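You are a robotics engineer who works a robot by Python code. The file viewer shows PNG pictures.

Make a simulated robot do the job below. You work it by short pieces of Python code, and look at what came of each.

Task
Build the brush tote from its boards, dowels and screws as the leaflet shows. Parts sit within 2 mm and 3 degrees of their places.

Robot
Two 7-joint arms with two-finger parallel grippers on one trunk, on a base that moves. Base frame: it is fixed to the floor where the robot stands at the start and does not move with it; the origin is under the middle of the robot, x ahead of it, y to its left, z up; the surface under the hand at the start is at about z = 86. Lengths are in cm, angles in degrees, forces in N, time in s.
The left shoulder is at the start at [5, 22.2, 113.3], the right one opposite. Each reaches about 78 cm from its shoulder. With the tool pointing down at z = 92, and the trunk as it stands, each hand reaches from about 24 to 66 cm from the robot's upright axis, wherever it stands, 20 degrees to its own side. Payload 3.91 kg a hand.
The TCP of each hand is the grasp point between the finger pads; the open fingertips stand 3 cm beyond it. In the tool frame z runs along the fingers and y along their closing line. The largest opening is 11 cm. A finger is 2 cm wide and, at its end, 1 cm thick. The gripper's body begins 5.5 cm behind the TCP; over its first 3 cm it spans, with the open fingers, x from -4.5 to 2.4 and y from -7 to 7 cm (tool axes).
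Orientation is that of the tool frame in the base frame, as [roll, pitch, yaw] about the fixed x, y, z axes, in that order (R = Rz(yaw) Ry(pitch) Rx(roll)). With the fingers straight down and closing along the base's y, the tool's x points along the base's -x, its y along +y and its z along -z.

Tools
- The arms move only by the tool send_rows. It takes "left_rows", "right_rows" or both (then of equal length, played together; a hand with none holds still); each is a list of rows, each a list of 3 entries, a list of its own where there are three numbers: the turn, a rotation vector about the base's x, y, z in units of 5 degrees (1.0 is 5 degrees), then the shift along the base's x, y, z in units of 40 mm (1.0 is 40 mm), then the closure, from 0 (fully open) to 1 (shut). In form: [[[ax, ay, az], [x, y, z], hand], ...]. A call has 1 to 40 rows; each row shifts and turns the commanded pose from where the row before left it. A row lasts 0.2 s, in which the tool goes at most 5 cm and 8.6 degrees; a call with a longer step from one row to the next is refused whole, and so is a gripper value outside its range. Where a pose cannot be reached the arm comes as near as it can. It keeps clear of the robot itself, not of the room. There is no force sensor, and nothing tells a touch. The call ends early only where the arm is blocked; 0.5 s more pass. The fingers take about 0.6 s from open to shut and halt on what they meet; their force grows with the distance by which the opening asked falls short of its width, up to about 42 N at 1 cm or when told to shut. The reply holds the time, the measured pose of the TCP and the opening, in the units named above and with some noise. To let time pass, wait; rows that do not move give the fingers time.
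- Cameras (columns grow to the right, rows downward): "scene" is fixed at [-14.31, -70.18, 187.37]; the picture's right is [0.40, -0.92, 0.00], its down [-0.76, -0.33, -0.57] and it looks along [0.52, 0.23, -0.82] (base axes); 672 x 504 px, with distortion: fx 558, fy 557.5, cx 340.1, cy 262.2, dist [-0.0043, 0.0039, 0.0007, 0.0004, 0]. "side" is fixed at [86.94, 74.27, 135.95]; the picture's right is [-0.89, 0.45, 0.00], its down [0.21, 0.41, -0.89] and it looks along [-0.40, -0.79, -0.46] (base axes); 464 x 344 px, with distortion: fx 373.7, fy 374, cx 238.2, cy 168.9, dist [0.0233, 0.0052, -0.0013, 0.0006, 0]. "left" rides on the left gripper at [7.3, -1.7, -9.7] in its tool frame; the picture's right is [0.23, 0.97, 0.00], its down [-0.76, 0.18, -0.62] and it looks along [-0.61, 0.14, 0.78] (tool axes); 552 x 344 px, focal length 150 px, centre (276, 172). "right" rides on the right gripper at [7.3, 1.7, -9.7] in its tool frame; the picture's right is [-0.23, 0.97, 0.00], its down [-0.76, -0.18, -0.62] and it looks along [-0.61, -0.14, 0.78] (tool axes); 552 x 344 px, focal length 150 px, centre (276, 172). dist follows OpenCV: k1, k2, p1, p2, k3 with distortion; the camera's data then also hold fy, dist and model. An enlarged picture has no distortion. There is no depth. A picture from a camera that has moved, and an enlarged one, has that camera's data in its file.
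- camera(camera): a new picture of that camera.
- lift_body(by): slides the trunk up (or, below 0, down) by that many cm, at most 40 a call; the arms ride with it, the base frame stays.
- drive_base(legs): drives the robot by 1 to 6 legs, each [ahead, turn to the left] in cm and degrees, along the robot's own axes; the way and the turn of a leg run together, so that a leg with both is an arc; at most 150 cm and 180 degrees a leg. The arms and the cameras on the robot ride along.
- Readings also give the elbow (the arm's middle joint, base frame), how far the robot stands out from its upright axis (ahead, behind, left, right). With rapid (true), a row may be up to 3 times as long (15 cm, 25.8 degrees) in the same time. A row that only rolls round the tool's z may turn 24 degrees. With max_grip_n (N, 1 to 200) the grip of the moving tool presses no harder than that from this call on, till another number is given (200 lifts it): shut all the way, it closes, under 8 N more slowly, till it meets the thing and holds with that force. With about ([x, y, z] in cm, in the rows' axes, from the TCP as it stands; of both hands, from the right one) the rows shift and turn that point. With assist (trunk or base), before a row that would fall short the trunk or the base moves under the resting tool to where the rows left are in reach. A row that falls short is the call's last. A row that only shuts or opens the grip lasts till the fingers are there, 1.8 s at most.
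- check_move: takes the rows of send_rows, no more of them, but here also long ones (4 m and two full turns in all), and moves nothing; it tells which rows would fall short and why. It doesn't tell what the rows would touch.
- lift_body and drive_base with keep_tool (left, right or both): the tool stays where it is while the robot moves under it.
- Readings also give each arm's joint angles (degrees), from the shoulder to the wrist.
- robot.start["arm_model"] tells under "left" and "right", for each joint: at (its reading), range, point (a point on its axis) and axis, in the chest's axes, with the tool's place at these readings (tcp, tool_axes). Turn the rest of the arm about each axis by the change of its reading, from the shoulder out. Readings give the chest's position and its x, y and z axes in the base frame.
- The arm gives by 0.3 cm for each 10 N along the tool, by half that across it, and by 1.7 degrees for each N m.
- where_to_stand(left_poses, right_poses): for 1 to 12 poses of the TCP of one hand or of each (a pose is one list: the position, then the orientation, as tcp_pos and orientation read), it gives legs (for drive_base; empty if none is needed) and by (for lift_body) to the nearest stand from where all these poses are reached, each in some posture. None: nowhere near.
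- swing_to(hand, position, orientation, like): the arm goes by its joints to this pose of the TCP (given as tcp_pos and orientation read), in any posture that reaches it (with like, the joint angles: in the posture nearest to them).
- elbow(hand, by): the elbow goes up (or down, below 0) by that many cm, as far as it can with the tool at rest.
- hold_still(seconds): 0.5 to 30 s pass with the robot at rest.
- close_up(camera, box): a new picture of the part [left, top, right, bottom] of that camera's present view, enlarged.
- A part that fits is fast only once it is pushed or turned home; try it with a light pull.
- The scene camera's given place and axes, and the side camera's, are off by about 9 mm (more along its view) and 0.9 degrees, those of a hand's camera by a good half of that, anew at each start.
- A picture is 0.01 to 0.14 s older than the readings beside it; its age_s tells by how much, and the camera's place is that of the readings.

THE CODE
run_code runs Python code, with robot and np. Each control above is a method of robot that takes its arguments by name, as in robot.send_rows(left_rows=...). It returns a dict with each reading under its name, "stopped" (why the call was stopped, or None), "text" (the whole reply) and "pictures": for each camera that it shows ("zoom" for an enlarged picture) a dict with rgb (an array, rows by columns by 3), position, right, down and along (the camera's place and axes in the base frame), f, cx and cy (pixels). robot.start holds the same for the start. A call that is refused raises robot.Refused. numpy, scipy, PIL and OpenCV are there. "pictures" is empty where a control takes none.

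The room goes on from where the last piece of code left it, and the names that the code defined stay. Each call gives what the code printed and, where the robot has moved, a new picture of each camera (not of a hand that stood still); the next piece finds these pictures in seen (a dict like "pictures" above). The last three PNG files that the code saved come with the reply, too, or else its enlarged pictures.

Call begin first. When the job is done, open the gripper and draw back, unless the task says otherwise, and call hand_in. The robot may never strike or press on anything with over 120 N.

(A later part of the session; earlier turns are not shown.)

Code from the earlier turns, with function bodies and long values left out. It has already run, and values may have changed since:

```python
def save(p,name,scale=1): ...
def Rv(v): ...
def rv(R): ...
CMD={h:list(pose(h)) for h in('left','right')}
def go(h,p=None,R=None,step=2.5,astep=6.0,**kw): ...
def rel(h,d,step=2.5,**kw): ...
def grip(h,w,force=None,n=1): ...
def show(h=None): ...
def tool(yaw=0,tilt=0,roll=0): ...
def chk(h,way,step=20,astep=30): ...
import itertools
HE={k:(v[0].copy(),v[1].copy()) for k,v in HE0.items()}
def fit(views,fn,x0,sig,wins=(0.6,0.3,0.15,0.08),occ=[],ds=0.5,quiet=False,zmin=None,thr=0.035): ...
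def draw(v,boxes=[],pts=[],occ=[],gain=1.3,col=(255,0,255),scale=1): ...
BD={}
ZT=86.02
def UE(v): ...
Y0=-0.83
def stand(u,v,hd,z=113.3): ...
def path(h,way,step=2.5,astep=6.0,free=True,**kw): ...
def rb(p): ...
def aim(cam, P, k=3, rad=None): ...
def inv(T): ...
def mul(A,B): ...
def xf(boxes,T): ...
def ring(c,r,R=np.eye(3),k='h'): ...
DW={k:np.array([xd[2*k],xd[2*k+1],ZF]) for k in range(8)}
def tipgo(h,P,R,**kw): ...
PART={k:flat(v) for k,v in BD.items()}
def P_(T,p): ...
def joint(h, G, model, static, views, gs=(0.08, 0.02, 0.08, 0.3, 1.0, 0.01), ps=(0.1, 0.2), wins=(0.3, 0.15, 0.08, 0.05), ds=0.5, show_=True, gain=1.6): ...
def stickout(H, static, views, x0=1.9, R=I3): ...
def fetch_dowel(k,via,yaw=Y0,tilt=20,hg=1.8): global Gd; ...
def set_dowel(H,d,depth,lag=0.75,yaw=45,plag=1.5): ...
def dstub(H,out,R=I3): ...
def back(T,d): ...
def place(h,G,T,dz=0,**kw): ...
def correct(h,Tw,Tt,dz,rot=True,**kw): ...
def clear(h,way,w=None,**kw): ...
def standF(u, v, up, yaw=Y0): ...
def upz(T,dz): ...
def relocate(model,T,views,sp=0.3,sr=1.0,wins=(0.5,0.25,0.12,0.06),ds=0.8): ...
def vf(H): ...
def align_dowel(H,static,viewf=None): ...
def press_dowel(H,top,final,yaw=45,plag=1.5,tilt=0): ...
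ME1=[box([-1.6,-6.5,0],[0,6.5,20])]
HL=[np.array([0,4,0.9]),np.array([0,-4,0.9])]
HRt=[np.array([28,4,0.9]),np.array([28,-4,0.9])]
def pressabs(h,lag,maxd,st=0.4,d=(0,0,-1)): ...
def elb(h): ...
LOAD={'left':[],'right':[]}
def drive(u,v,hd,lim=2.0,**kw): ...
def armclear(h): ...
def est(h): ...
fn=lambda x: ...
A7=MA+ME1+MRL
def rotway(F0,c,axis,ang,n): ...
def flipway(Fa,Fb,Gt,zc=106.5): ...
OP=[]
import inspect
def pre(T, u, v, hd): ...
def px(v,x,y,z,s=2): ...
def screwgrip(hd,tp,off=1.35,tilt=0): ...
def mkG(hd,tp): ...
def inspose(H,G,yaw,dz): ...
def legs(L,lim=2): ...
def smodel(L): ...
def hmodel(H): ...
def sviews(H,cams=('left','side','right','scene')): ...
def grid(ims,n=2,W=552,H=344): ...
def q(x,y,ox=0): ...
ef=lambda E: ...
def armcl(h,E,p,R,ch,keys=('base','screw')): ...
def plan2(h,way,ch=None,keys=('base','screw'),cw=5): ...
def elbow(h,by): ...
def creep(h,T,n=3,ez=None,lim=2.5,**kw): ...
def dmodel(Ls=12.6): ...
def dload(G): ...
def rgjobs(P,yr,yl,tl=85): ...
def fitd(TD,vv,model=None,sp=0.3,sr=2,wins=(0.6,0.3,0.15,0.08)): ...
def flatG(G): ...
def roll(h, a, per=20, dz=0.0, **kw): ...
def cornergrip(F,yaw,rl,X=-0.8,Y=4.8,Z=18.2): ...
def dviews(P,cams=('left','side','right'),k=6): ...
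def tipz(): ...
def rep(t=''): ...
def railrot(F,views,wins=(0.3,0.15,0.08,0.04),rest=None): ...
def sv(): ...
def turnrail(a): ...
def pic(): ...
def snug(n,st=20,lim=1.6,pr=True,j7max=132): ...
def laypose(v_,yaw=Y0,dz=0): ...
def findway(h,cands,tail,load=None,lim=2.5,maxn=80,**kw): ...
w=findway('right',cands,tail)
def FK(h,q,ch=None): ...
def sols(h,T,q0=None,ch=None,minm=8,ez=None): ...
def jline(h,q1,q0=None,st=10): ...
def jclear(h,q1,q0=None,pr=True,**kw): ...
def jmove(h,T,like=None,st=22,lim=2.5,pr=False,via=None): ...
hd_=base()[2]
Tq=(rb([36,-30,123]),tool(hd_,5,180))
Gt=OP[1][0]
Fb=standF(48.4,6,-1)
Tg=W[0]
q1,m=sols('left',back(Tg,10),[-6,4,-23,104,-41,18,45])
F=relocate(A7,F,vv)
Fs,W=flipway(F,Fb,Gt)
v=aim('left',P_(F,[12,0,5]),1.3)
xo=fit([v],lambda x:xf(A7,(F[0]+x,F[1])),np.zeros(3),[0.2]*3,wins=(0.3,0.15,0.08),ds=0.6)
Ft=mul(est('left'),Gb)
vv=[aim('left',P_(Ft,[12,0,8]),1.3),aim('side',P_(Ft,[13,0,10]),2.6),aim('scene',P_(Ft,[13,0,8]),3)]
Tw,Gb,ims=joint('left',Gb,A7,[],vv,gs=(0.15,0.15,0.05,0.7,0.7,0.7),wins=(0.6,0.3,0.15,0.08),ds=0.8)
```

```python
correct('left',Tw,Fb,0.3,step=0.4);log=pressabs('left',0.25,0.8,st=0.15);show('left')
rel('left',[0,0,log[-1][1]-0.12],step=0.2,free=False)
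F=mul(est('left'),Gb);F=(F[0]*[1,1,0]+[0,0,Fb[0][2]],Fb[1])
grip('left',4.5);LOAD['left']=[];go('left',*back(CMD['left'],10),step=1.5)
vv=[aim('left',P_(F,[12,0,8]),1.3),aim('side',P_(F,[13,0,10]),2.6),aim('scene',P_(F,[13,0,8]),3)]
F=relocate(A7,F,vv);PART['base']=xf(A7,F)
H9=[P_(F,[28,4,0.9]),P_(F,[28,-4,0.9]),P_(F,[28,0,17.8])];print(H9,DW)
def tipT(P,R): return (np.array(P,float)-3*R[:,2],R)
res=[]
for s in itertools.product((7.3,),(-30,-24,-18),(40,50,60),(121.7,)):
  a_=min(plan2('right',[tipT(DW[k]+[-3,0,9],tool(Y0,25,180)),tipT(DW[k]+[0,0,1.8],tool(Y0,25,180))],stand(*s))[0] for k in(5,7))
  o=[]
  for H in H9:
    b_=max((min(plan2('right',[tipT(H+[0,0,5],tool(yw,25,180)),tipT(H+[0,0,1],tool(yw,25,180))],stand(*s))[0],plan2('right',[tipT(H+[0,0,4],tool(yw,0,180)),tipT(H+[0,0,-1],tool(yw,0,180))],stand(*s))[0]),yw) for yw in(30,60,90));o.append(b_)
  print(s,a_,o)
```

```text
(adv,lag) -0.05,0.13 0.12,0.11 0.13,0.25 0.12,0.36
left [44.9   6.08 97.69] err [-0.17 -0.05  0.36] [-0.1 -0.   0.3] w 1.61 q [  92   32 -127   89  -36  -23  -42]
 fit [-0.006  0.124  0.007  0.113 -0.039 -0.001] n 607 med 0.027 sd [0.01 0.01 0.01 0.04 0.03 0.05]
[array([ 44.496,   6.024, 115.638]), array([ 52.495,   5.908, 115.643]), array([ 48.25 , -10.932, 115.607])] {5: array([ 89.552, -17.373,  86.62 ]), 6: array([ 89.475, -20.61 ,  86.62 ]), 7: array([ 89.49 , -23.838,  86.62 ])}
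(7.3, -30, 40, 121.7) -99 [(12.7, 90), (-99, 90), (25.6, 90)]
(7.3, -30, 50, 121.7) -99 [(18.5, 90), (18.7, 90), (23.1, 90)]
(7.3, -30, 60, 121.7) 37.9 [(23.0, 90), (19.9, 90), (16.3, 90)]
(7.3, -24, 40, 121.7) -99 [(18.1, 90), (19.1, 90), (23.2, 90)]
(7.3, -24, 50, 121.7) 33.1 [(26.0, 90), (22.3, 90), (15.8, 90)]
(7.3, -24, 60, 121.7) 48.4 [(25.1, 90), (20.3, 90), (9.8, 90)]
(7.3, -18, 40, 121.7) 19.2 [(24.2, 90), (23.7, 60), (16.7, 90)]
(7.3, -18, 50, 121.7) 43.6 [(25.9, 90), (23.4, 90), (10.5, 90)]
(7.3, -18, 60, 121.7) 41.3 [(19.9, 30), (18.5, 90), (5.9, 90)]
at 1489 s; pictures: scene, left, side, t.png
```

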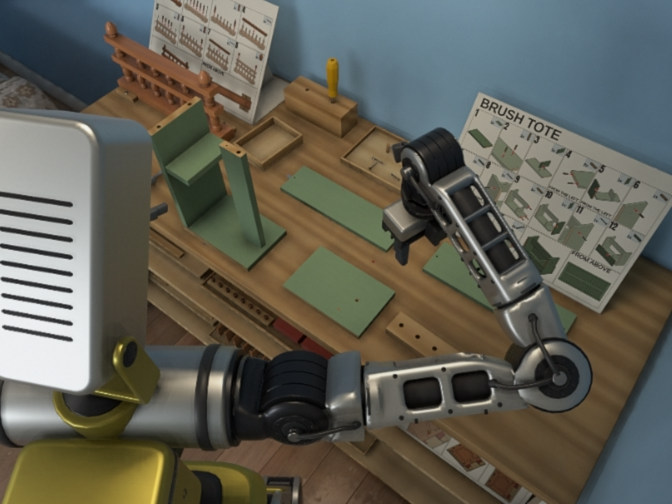

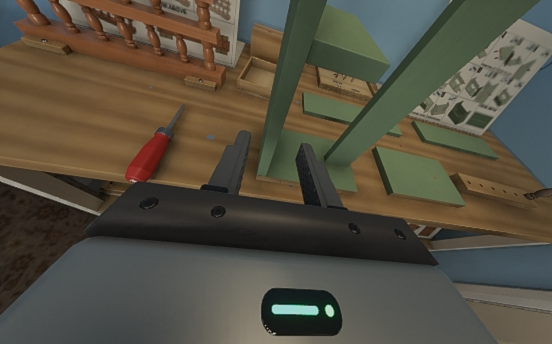

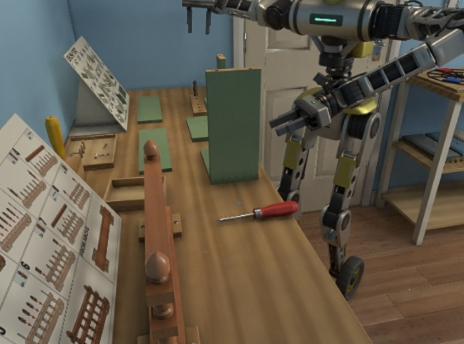

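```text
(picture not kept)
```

```python
go('right',[50,-53,120],tool(10,10,150))
drive(7.3,-24,52)
Tg=mul(F,Gt);w=[(np.array([26,12,106.]),Rv([0,0,20])@Tg[1]),back(Tg,10),back(Tg,4)]
print(CMD['left'][0],clear('left',[CMD['left']]+w),chk('left',w+[Tg],10,20))
path('left',w);show('left')
v=aim('left',P_(F,[12,0,5]),1.3);xo=fit([v],lambda x:xf(A7,(F[0]+x,F[1])),np.zeros(3),[0.2]*3,wins=(0.3,0.15,0.08),ds=0.6)
go('left',Tg[0]+xo*[0,1,0],Tg[1],step=1,free=False)
print(grip('left',0,force=200,n=2));show('left');show('right')
```

```text
Traceback (most recent call last):
  File "code209", line 1, in <module>
    go('right',[50,-53,120],tool(10,10,150))
    ~~^^^^^^^^^^^^^^^^^^^^^^^^^^^^^^^^^^^^^^
  File "code8", line 68, in go
    def go(h,p=None,R=None,step=2.5,astep=6.0,**kw): return path(h,[(p,R)],step,astep,**kw)
                                                            ~~~~^^^^^^^^^^^^^^^^^^^^^^^^^^^
  File "code26", line 81, in path
    r=_path(h,way,step,astep,**kw)
  File "code22", line 6, in path
    if 'every row' not in t: raise RuntimeError(t)
                             ^^^^^^^^^^^^^^^^^^^^^
RuntimeError: right hand would fall short: row 2 (row 2: joint 1, 6 at its end (1 is at the shoulder); short by 2.1 cm and 14.0 degrees; another posture of the arm reaches the last pose; with assist the robot looks for a place from which the rows are in reach)
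at 1489 s; pictures: scene, side
```

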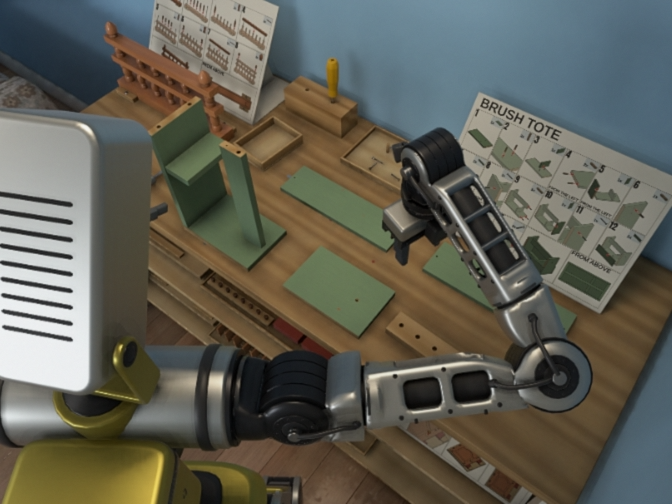

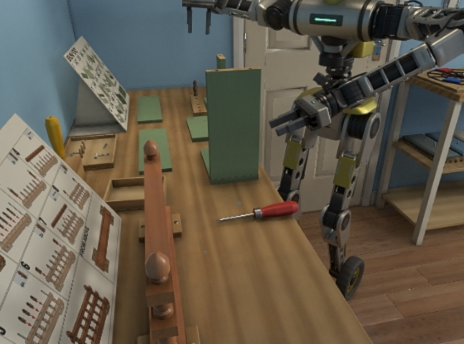

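```python
show('right');print(elb('right'))
drive(7.3,-24,52)
Tg=mul(F,Gt);w=[(np.array([26,12,106.]),Rv([0,0,20])@Tg[1]),back(Tg,10),back(Tg,4)]
print(CMD['left'][0],clear('left',[CMD['left']]+w),chk('left',w+[Tg],10,20))
path('left',w);show('left')
v=aim('left',P_(F,[12,0,5]),1.3);xo=fit([v],lambda x:xf(A7,(F[0]+x,F[1])),np.zeros(3),[0.2]*3,wins=(0.3,0.15,0.08),ds=0.6)
go('left',Tg[0]+xo*[0,1,0],Tg[1],step=1,free=False)
print(grip('left',0,force=200,n=2));show('left');show('right')
Tq=tipT([78,-22,104],tool(Y0,25,180));print(plan2('right',[Tq,tipT(DW[5]+[0,0,1.8],tool(Y0,25,180))]),chk('right',[Tq,tipT(DW[5]+[0,0,1.8],tool(Y0,25,180))],10,20))
```

```text
right [ 47.93 -48.99 118.9 ] err [0.03 0.07 0.03] [0. 0. 0.] w 5.2 q [ 161   86 -128  118  -74  112    0]
[ 36.183 -73.624 124.73 ]
base [  7.2 -23.8  52.3] ([[0.0, 23.0], [14.0, 0.0], [0.0, -6.0]], np.float64(6.1), 'base')
near left {'base': 1.4}
[ 28.983  26.122 100.91 ] 1.4449999999999992 every row is in reach
left [41.23  6.23 99.27] err [-0.02  0.02  0.04] [0.1 0.  0.1] w 4.49 q [  87   21 -119  110  -16  -37  -71]
 fit [ 0.014 -0.036 -0.077] n 228 med 0.017 sd [0.01 0.01 0.01]
1.57
left [44.84  6.14 97.9 ] err [-0.17  0.03  0.06] [ 0.   0.1 -0.2] w 1.57 q [  85   15 -118  100  -16  -34  -70]
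right [ 57.04 -23.28 118.9 ] err [ 0.    0.   -0.01] [-0.  -0.   0.1] w 5.2 q [ 160   86 -128  118  -74  112    0]
(33.1, array([ 103.,   82., -100.,   95., -111.,   82.,   67.]), array([ 55., -47., 123.])) every row is in reach
at 1498 s; pictures: scene, right, left, side, t.png
```

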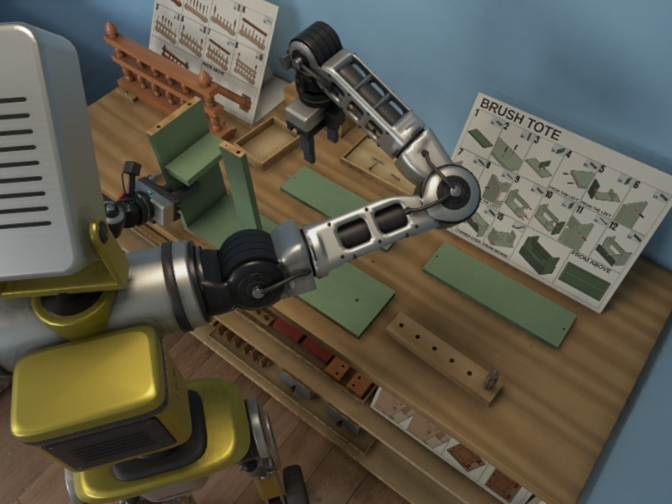

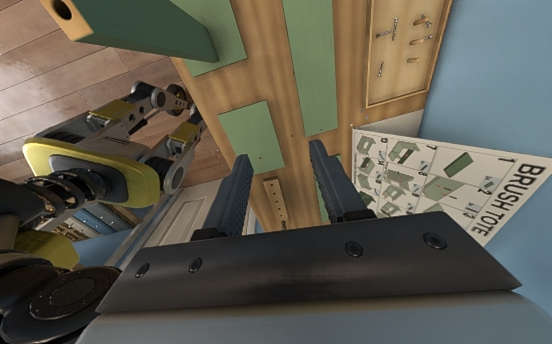

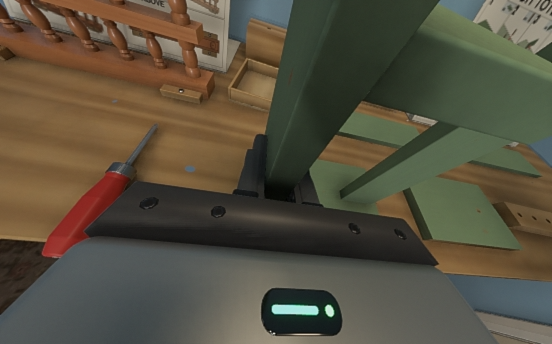

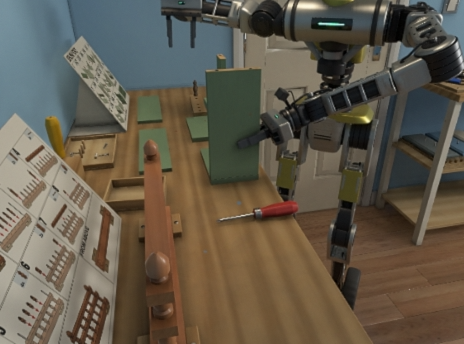

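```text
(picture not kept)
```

```python
Rf=tool(Y0,28,180);print(clear('right',[tipT(DW[5]+[0,0,1.8],Rf)],2.2,skip=('tray',)))
im=fetch_dowel(5,[tipT([78,-22,104],Rf)],Y0,28);show('right')
H=H9[1];Ri=tool(85,28,180)
w=[tipT([72,-20,112],tool(30,28,180)),tipT([60,-6,121],tool(70,28,180)),tipT(H+[0,0,6],Ri)]
print(clear('right',[CMD['right']]+w),chk('right',w+[tipT(H+[0,0,1],Ri)],10,20));save(im,'a.png')
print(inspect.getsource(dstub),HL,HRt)
```

```text
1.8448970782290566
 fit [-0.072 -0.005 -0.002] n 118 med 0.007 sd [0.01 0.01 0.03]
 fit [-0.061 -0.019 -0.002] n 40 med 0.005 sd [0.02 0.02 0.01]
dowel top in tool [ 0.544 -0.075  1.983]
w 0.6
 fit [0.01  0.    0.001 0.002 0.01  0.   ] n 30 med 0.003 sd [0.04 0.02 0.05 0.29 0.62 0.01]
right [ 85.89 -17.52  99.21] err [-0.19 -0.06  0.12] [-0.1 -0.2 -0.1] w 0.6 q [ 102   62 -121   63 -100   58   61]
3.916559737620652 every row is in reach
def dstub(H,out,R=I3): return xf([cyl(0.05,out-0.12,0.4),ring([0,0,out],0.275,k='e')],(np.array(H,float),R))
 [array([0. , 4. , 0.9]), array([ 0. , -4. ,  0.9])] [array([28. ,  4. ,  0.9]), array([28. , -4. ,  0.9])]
at 1509 s; pictures: scene, right, side, t.png, a.png
```

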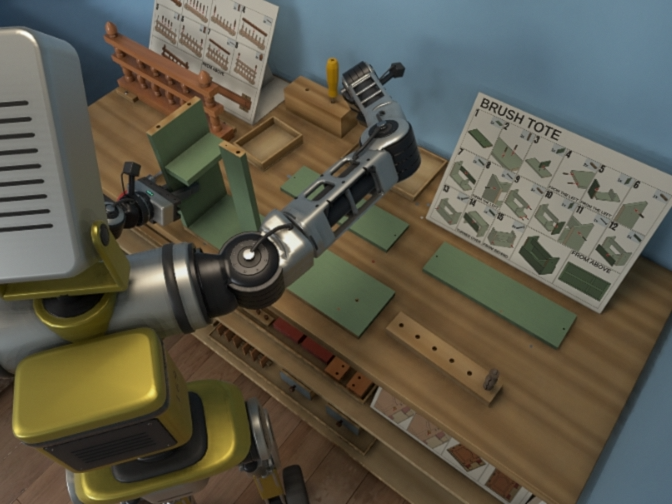

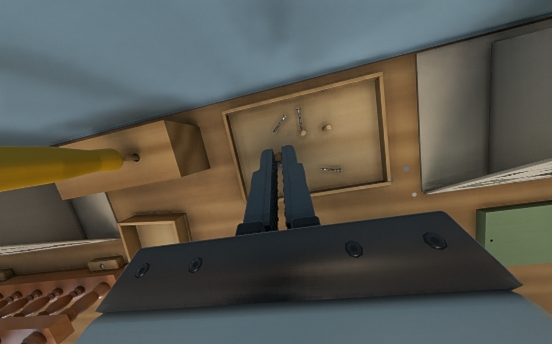

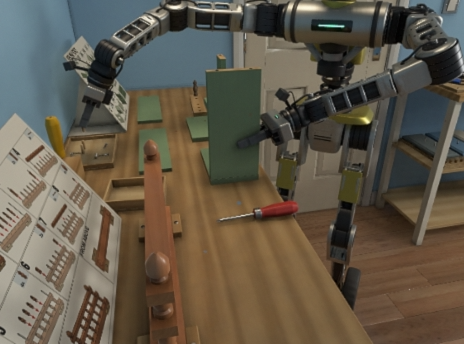

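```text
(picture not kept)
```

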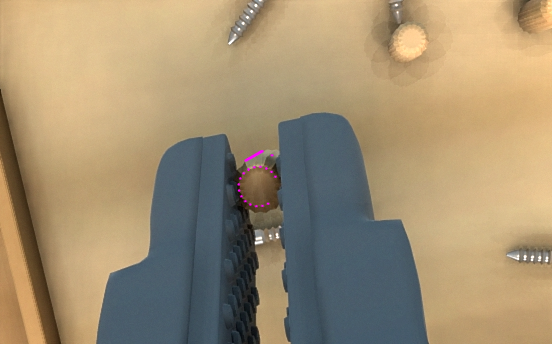

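```python
def stat9(done=()):
    S=xf(A7,F)+[ring(P_(F,[28,0,14.8]),0.125)]
    for k,H_ in enumerate(H9): S+=(dstub(H_,1.0) if k in done else [ring(H_,0.4)])
    return S
path('right',w);show('right');print(armclear('right'))
d,ims=align_dowel(H,stat9(),vf(H));print(d);save(grid(ims,2),'a.png',1.2)
```

```text
right [ 52.25   4.49 124.28] err [-0.11 -0.01 -0.01] [-0.1 -0.1 -0.1] w 0.6 q [ 127   47 -103   95  -71   75   16]
(np.float64(17.6), 'base')
 joint n 306 med 0.009 hand [ 0.06 -0.08 -0.07  0.26  0.14 -0.06] grasp [ 0.05 -0.   -0.05  0.04  0.31  0.  ]
 tip-hole [0.093 0.012 0.503] lean [ 0.  -0.6]
 joint n 285 med 0.007 hand [ 0.03 -0.06  0.   -0.01  0.01 -0.05] grasp [-0.02 -0.    0.03  0.03  0.04  0.  ]
 tip-hole [-0.038  0.025  0.277] lean [-0.1 -0.4]
[ 0.023 -0.015 -0.277]
at 1516 s; pictures: scene, right, side, t.png, a.png
```

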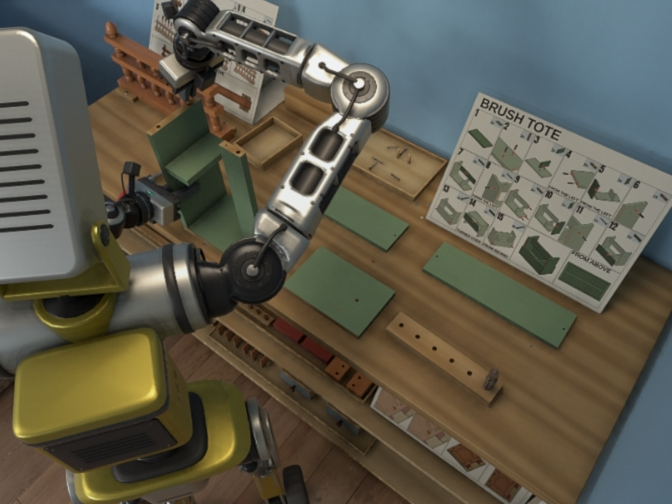

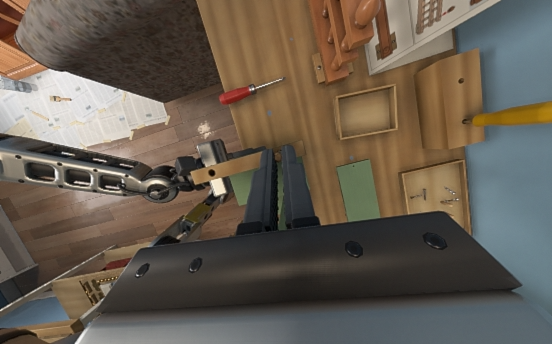

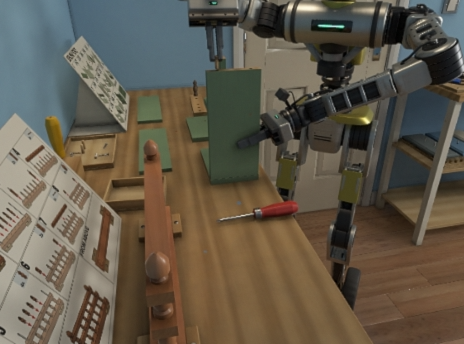

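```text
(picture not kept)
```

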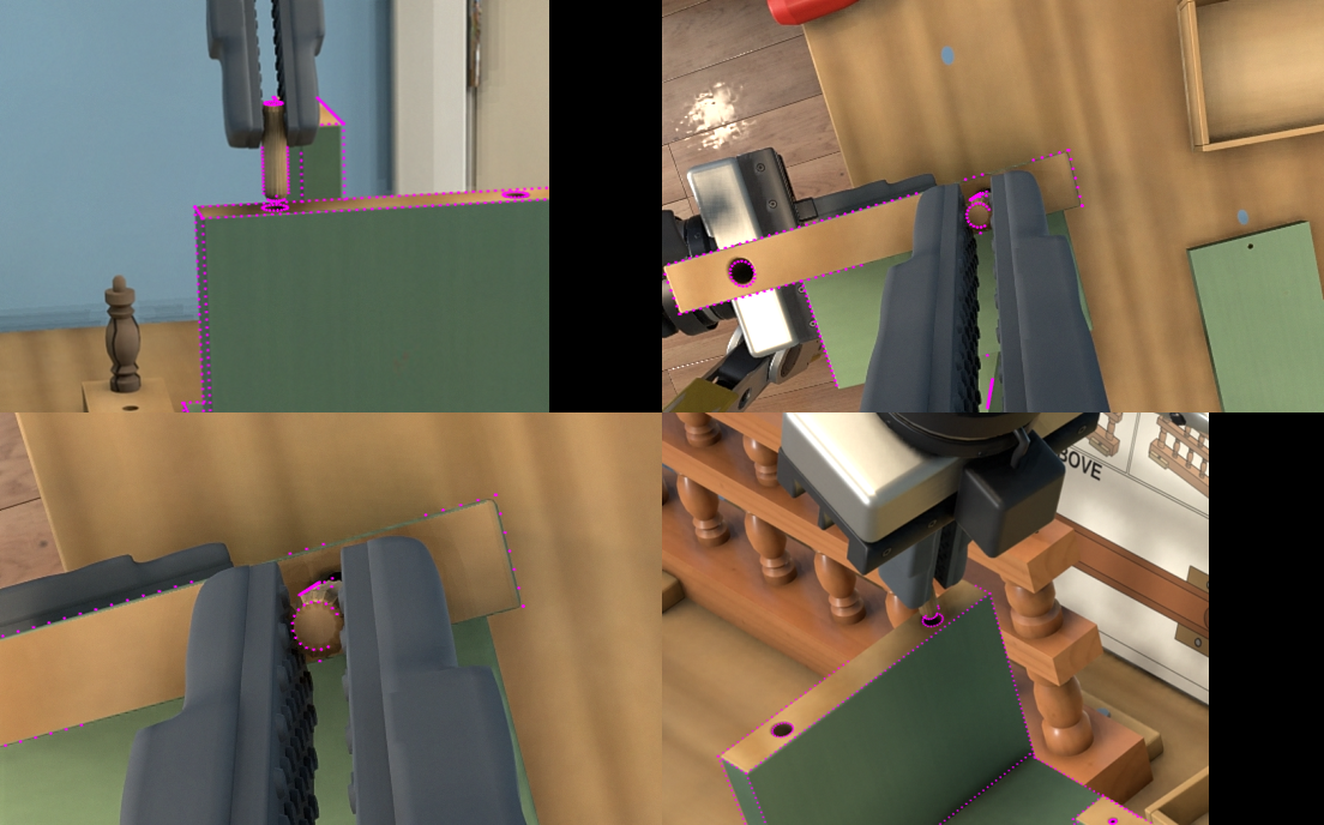

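```python
top=set_dowel(H,d,1.0,lag=0.6)
def sov(H): return [aim('side',H+[0,0,1],6),aim('scene',H+[0,0,1],6)]
S=xf(A7,F)
s,ims=stickout(H,S,sov(H),top)
press_dowel(H,s,1.0,85,2.45)
s,ims2=stickout(H,S,sov(H),1.05);save(grid(ims+ims2,4,W=460),'a.png')
```

```text
(adv,lag) 0.38,-0.08 0.43,0.17 0.48,0.42 0.66,0.52 0.72,0.64
 stands out 2.40 lean [-0.3 -0.1] n 178 med 0.005
 (adv,lag) 0.22,0.18 0.50,0.30 0.50,0.70 0.66,0.94 0.82,1.18 1.01,1.39 1.14,1.66 1.42,1.78 1.43,2.17 1.65,2.33 1.83,2.37 1.88,2.50
 top now about 0.92 left [-0.16  0.06  0.04 -0.02 -0.36  0.11]
 stands out 1.08 lean [-0.3  0.1] n 149 med 0.006
at 1534 s; pictures: scene, right, side, t.png, a.png
```

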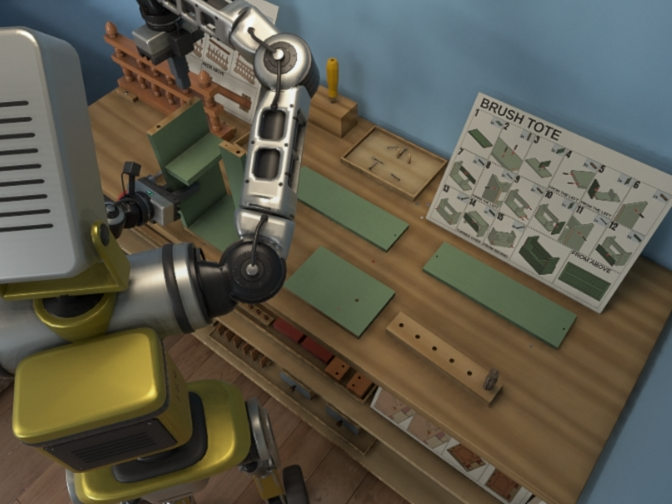

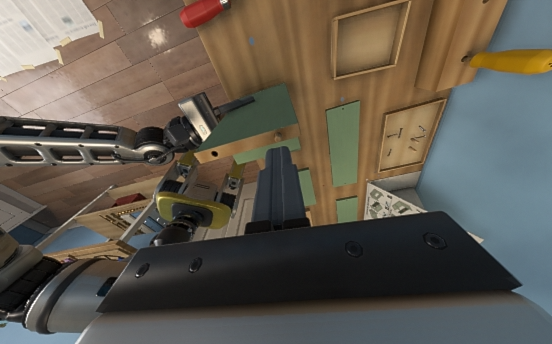

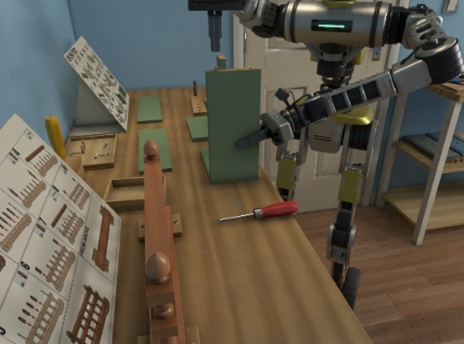

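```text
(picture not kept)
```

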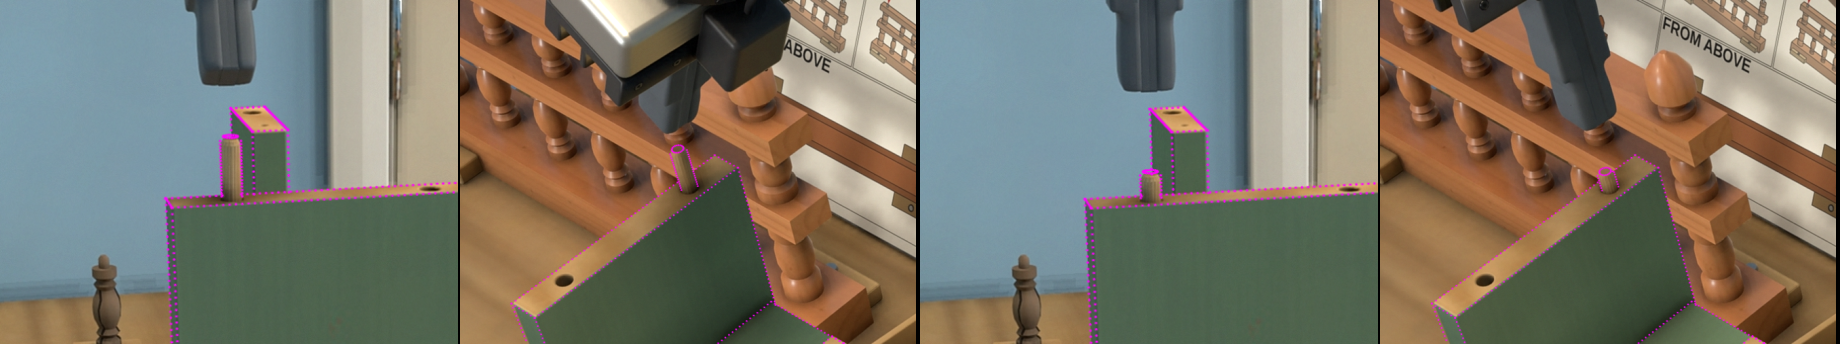

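```python
wb=[tipT([60,-6,122],tool(70,20,180)),tipT([72,-20,112],tool(30,28,180)),tipT([78,-22,104],Rf)]
im=fetch_dowel(6,wb,Y0,28);show('right')
H=H9[0]
w=[tipT([72,-20,112],tool(30,28,180)),tipT([58,-6,122],tool(70,28,180)),tipT(H+[0,0,6],Ri)]
path('right',w);show('right');print(armclear('right'))
d,ims=align_dowel(H,stat9([1]),vf(H));print(d);save(grid(ims,4,W=460),'a.png')
```

```text
fit [-0.128  0.03   0.   ] n 78 med 0.007 sd [0.01 0.02 0.03]
 fit [-0.115  0.015 -0.   ] n 57 med 0.005 sd [0.01 0.02 0.01]
dowel top in tool [ 0.484 -0.102  1.993]
w 0.62
 fit [-0.005 -0.006 -0.004 -0.027  0.084 -0.   ] n 30 med 0.004 sd [0.04 0.02 0.05 0.29 0.64 0.01]
right [ 85.98 -20.85  99.03] err [-0.04 -0.21 -0.04] [-0.  -0.2  0.1] w 0.62 q [ 101   68 -119   67 -104   58   59]
right [ 44.27   4.77 124.15] err [-0.11  0.15 -0.14] [-0.2  0.2  0.1] w 0.62 q [128  43 -99 105 -72  75  31]
(np.float64(17.7), 'base')
 joint n 359 med 0.009 hand [ 0.04 -0.03  0.06  0.24 -0.08 -0.13] grasp [ 0.03 -0.01 -0.02 -0.03  0.31 -0.  ]
 tip-hole [-0.019 -0.055  0.538] lean [-0.  -0.4]
 joint n 477 med 0.011 hand [ 0.1  -0.01  0.08  0.04  0.17  0.27] grasp [-0.   -0.01  0.01  0.02 -0.01  0.  ]
 tip-hole [0.075 0.043 0.336] lean [ 0.3 -0.2]
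 joint n 362 med 0.008 hand [ 0.08 -0.1   0.03  0.26 -0.06 -0.08] grasp [-0.01 -0.    0.03  0.    0.13  0.  ]
 tip-hole [ 0.009 -0.019  0.226] lean [ 0.  -0.5]
[-0.005  0.011 -0.226]
at 1553 s; pictures: scene, right, side, t.png, a.png
```

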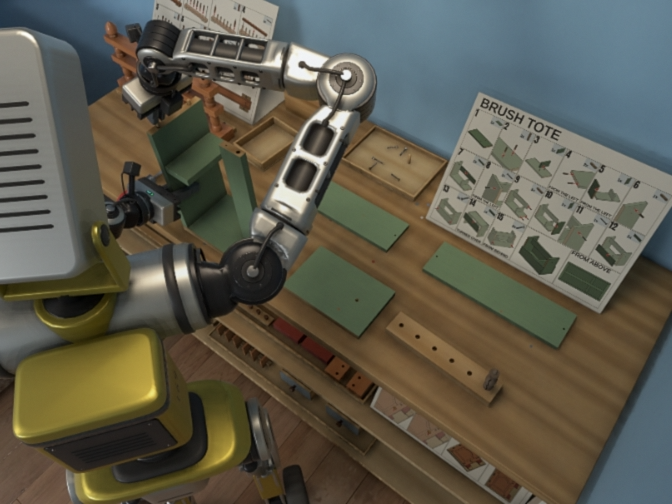

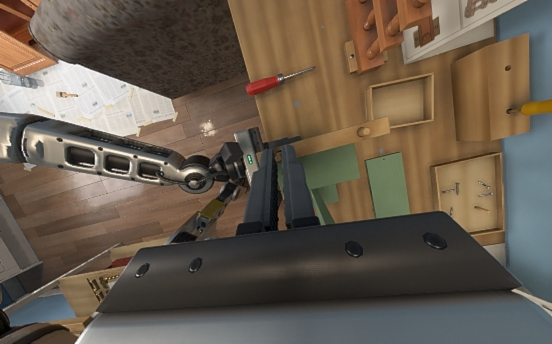

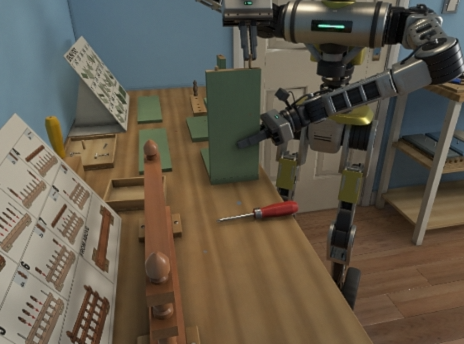

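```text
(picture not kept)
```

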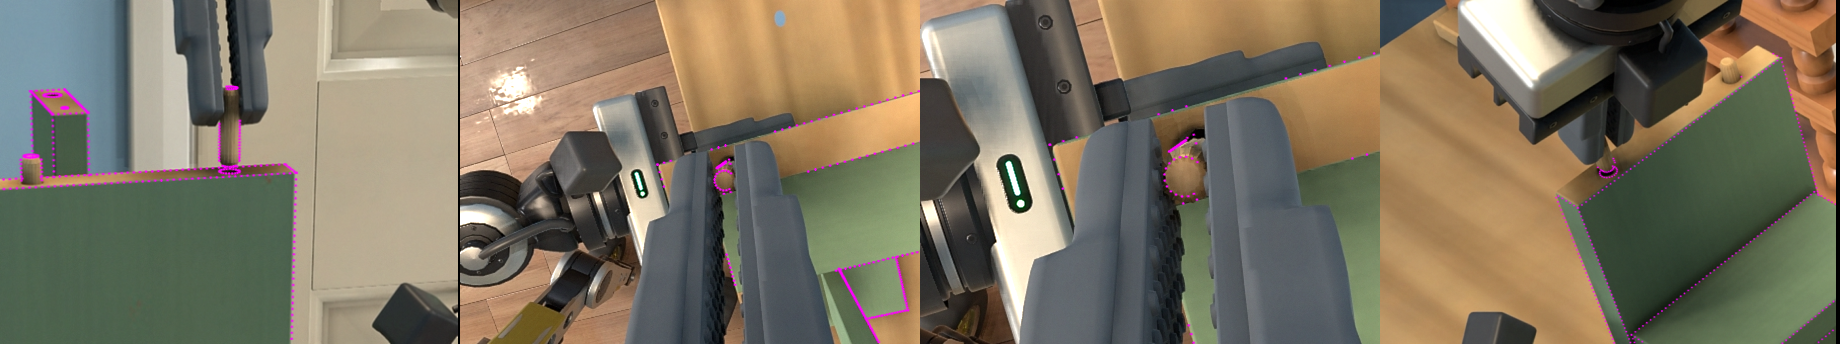

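```python
top=set_dowel(H,d,1.0,lag=0.6)
s,ims0=stickout(H,S,sov(H),top)
press_dowel(H,s,1.0,85,2.48)
s,ims2=stickout(H,S,sov(H),1.05)
im=fetch_dowel(7,wb,Y0,28);show('right')
H=H9[2];Ri=tool(90,28,180)
w=[tipT([72,-22,112],tool(30,28,180)),tipT([60,-14,121],tool(70,28,180)),tipT(H+[0,0,6],Ri)]
path('right',w);show('right');print(armclear('right'))
d,ims=align_dowel(H,stat9([0,1]),vf(H));print(d);save(grid(ims0+ims2+ims,4,W=460),'a.png')
```

```text
(adv,lag) 0.09,0.21 0.38,0.22 0.41,0.49 0.53,0.58 0.58,0.65
 stands out 2.46 lean [-1.1  0.2] n 190 med 0.011
 (adv,lag) 0.41,-0.01 0.50,0.30 0.68,0.52 0.78,0.82 1.00,1.00 1.17,1.23 1.28,1.52 1.52,1.68 1.68,1.92 1.63,2.37 1.86,2.35 1.94,2.50
 top now about 0.92 left [-0.11 -0.   -0.04 -0.05 -0.26  0.12]
 stands out 1.03 lean [-1.3  0.5] n 143 med 0.011
 fit [-0.158  0.003 -0.001] n 52 med 0.004 sd [0.01 0.02 0.03]
 fit [-0.158  0.002 -0.001] n 47 med 0.004 sd [0.01 0.02 0.01]
dowel top in tool [0.671 0.061 1.875]
w 0.6
 fit [-0.018 -0.003 -0.004 -0.02  -0.227 -0.   ] n 32 med 0.002 sd [0.04 0.02 0.05 0.29 0.69 0.01]
right [ 85.74 -23.8   99.14] err [-0.12 -0.02  0.07] [-0.1  0.2 -0.2] w 0.6 q [ 101   73 -118   70 -105   58   57]
right [ 48.32 -12.34 124.23] err [ 0.07 -0.   -0.03] [-0.1  0.1  0.2] w 0.6 q [131  77 -91 125 -66  89  16]
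(np.float64(21.2), 'base')
 joint n 381 med 0.009 hand [ 0.08 -0.07 -0.09  0.05  0.   -0.01] grasp [ 0.05  0.   -0.06  0.01  0.17  0.  ]
 tip-hole [0.085 0.027 0.517] lean [ 0.1 -0.2]
 joint n 398 med 0.008 hand [ 0.01  0.05 -0.08 -0.04 -0.06 -0.06] grasp [ 0.01  0.   -0.03  0.    0.01  0.  ]
 tip-hole [0.021 0.01  0.242] lean [ 0.1 -0.1]
[-0.013 -0.006 -0.242]
at 1591 s; pictures: scene, right, side, t.png, a.png
```

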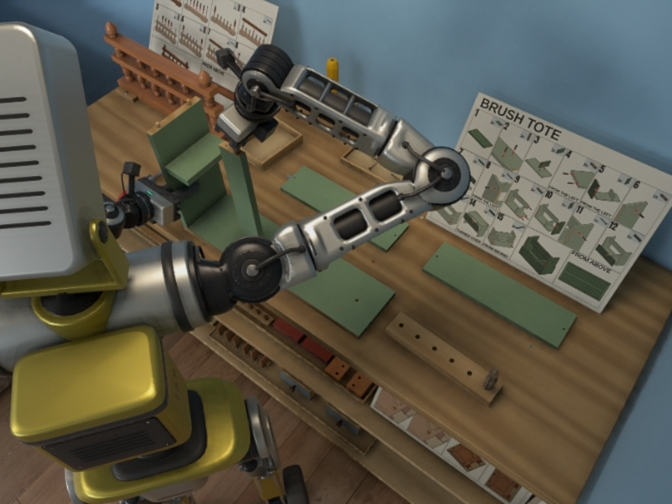

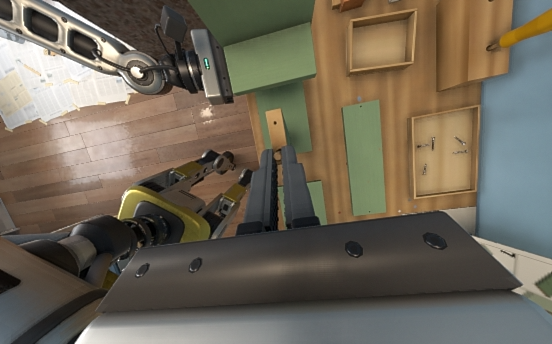

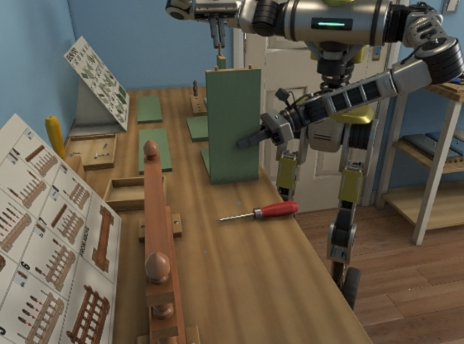

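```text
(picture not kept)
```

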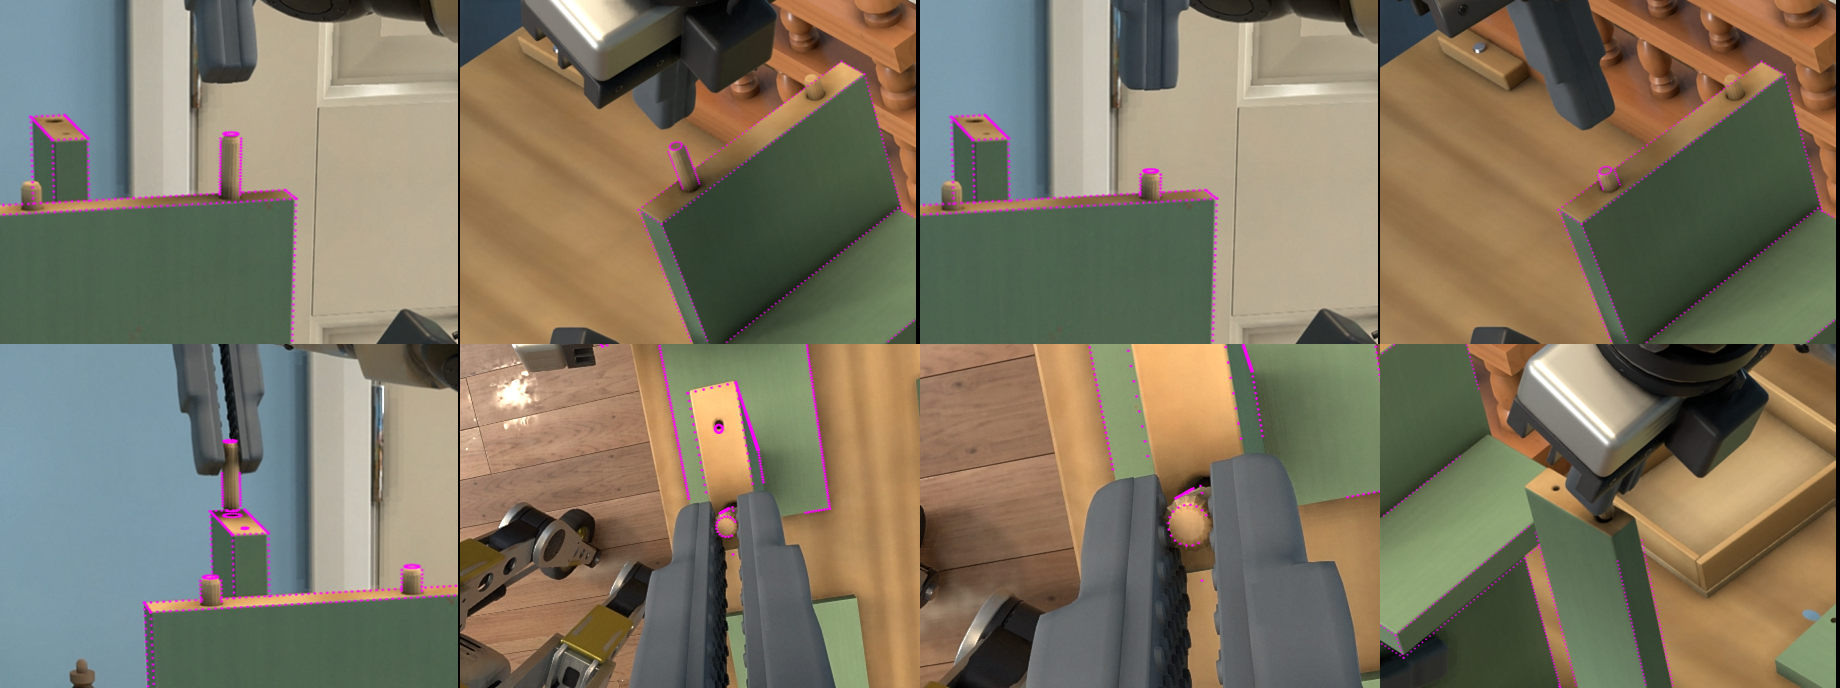

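```python
top=set_dowel(H,d,1.0,lag=0.6)
s,ims0=stickout(H,S,sov(H),top)
press_dowel(H,s,1.0,85,2.48,tilt=0)
rel('right',[4,0,0],check=True)
ims=[]
for H_ in H9:
    s,i2=stickout(H_,S,sov(H_),1.05);ims+=i2[:1]
save(grid(ims0[:1]+ims,4,W=460),'a.png');show('right')
x,_=railrot(F,[aim('side',P_(F,[26,0,10]),6),aim('scene',P_(F,[24,0,12]),5),aim('scene',P_(F,[4,0,12]),5),aim('right',P_(F,[26,0,10]),1.5)])
```

```text
(adv,lag) 0.13,0.17 0.33,0.27 0.47,0.43 0.57,0.60 0.60,0.67
 stands out 2.30 lean [-0.2 -0.8] n 145 med 0.011
 (adv,lag) 0.34,0.06 0.36,0.44 0.52,0.68 0.71,0.89 0.85,1.15 1.14,1.26 1.42,1.38 1.59,1.61 1.58,2.02 1.73,2.27 1.74,2.57
 top now about 0.96 left [-0.27  0.13  0.13  0.05 -0.16  0.2 ]
 stands out 1.02 lean [-0.4 -1.5] n 143 med 0.010
 stands out 1.10 lean [ 0.1 -1. ] n 137 med 0.005
 stands out 0.94 lean [-0.2 -0.9] n 183 med 0.007
right [ 52.28 -11.07 122.8 ] err [ 0.03 -0.13  0.03] [ 0.1 -0.   0.2] w 0.0 q [ 130   59 -101  105  -64  107   15]
rail rot [-0.49  0.01  0.14] n 863 med 0.008 [-0.05 -0.18 -0.11  0.11  0.03  0.07  0.    0.08 -0.06 -0.1   0.15  0.22 -0.08 -0.04  0.14 -0.17  0.19  0.22 -0.05  0.06  0.01 -0.07  0.18 -0.06]
at 1610 s; pictures: scene, right, side, a.png, t.png
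```

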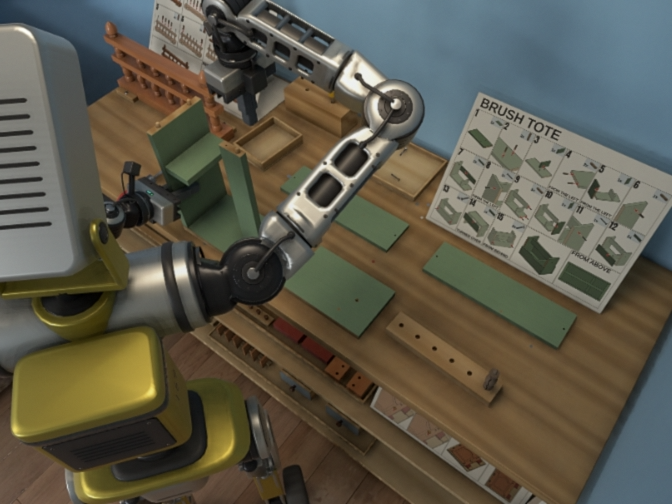

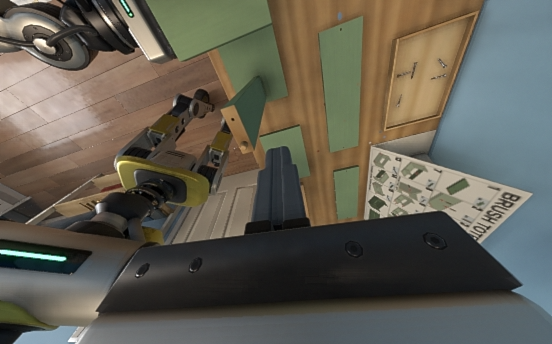

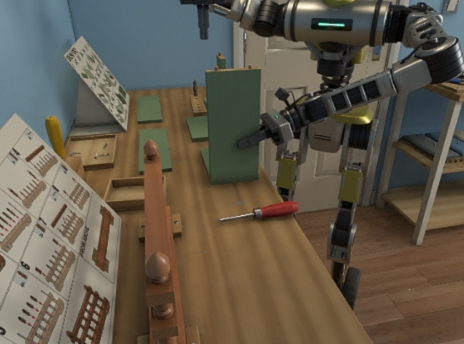

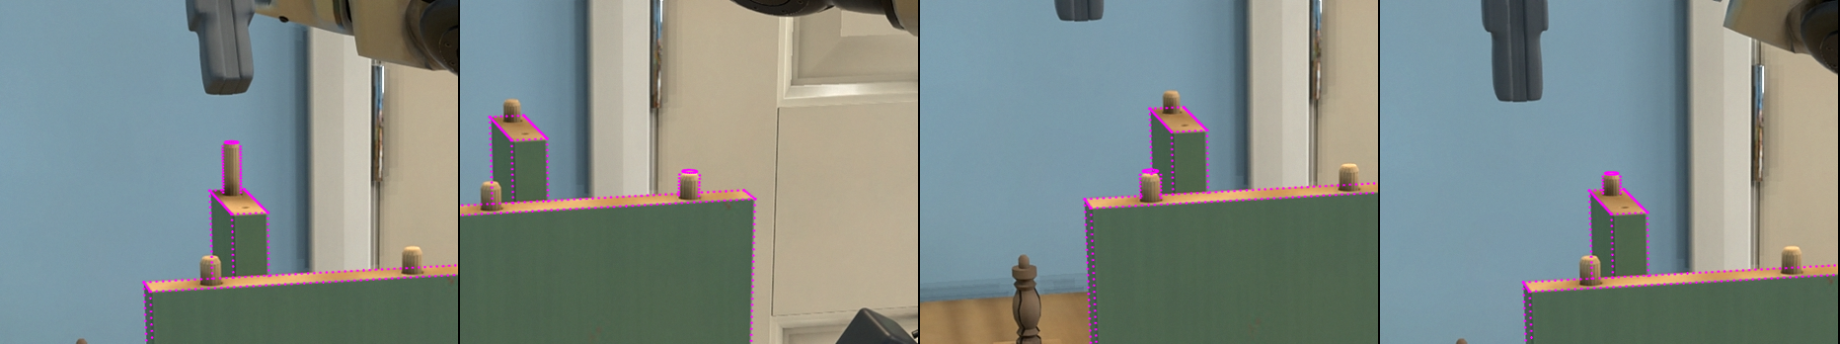

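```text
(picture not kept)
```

```python
tipgo('right',H9[1]+[0,-3,5],tool(85,0,180))
press_dowel(H9[1],1.1,0.95,85,2.58)
s,i2=stickout(H9[1],S,sov(H9[1]),1.05)
grip('left',4.5);go('left',*back(CMD['left'],10),step=1.5)
print({k:(np.round(v[0],2) if isinstance(v,tuple) else v) for k,v in BD.items()},PART['endB'],ME1)
def edgeT(v_,rl,yaw=Y0): return (np.array([UE(v_)-3.35,v_,ZT+0.8]),tool(yaw,90,rl))
print(tool(0,90,90)@HE['right'][0],tool(0,90,-90)@HE['right'][0])
Rdg=tool(Y0,0,180);wd=[(np.array([57.6,-32.2,ZT+8]),Rdg),(np.array([57.6,-32.2,ZT+3.45]),Rdg),(np.array([47,-32.1,ZT+3.45]),Rdg)]
res=[]
for s in itertools.product((-15,-8,0),(-20,-12,-4),(-20,0,20),(113,121.7)):
    a_=plan2('right',wd,stand(*s))
    for rl in(90,-90):
        Te=edgeT(-32,rl);b_=plan2('right',[back(Te,6),Te,upz(Te,8)],stand(*s));res.append((min(a_[0],b_[0]),s,rl,a_[0],b_[1]))
res.sort(key=lambda x:-x[0])
for r in res[:8]: print(r)
```

```text
(adv,lag) 0.36,0.04 0.59,0.21 0.59,0.61 0.64,0.96 0.66,1.34 0.67,1.73 0.67,2.13 0.68,2.52 0.75,2.61
 top now about 0.75 left [-0.19  0.07  0.01 -0.05 -0.06  0.22]
 stands out 1.00 lean [ 0.2 -0.2] n 138 med 0.006
{'base': array([46.555, 33.415, -0.523, 12.998, 28.   ,  1.597]), 'endA': array([48.44 , -3.173, -0.891, 13.008, 20.002,  1.6  ]), 'endB': array([ 49.269, -32.076,  -0.875,  13.038,  20.055,   1.576]), 'side1': array([ 68.45 , -18.981,  -0.88 ,   9.04 ,  31.272,   1.16 ]), 'side2': array([ 68.477, -59.181,  -0.837,   9.05 ,  31.301,   1.166]), 'div': array([ 57.59 , -61.717,  -0.537,   6.389,  12.631,   1.522]), 'rail': array([ 58.972, -82.505,  -0.947,  27.984,   5.608,   1.512])} [(array([ 49.269, -32.076,  86.808]), array([ 6.519, 10.028,  0.788]), array([[ 1.   ,  0.015,  0.   ],
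       [-0.015,  1.   , -0.   ],
       [-0.   ,  0.   ,  1.   ]]))] [(array([-0.8,  0. , 10. ]), array([ 0.8,  6.5, 10. ]), array([[1., 0., 0.],
       [0., 1., 0.],
       [0., 0., 1.]]))]
[-8.549  7.134  1.327] [-8.549 -7.134 -1.327]
(19.6, (0, -20, 0, 121.7), 90, 30.9, array([-15.,  32., -62., 110.,  84.,  68.,  16.]))
(19.6, (0, -20, 0, 121.7), -90, 30.9, array([-15.,  32., -62., 110., -96., -68.,  16.]))
(18.9, (-8, -4, 20, 121.7), -90, 38.6, array([ -31.,   65.,  -47.,  111.,   99.,   86., -134.]))
(18.8, (-8, -4, 20, 121.7), 90, 38.6, array([-31.,  65., -47., 111.,  99.,  86.,  46.]))
(18.2, (-8, -20, 20, 121.7), 90, 38.5, array([-32.,  25., -32., 112.,  82.,  62.,  20.]))
(18.2, (-8, -20, 20, 121.7), -90, 38.5, array([-32.,  25., -32., 112., -98., -62.,  20.]))
(16.6, (0, -4, 0, 121.7), 90, 38.8, array([-35.,  52., -35., 113.,  80.,  59.,  41.]))
(16.6, (0, -4, 0, 121.7), -90, 38.8, array([ -35.,   52.,  -35.,  113.,   80.,   59., -139.]))
at 1624 s; pictures: scene, right, left, side, t.png
```

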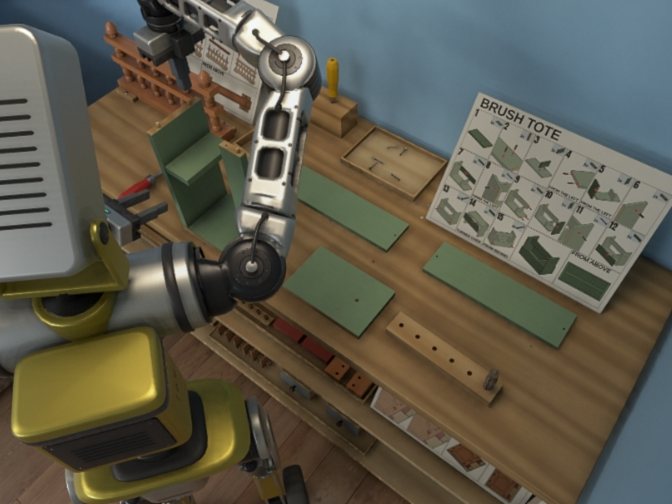

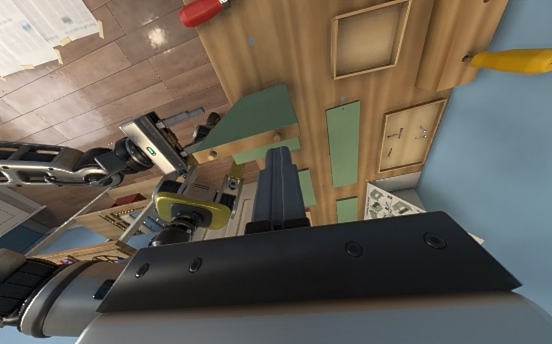

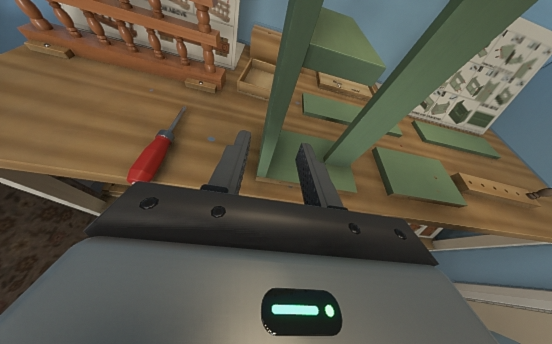

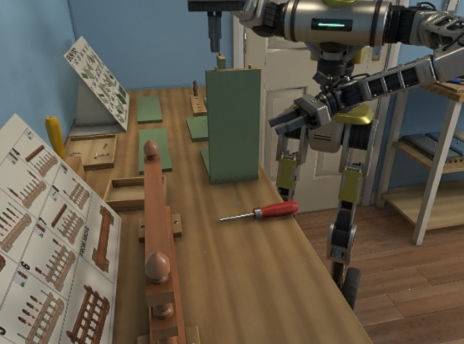

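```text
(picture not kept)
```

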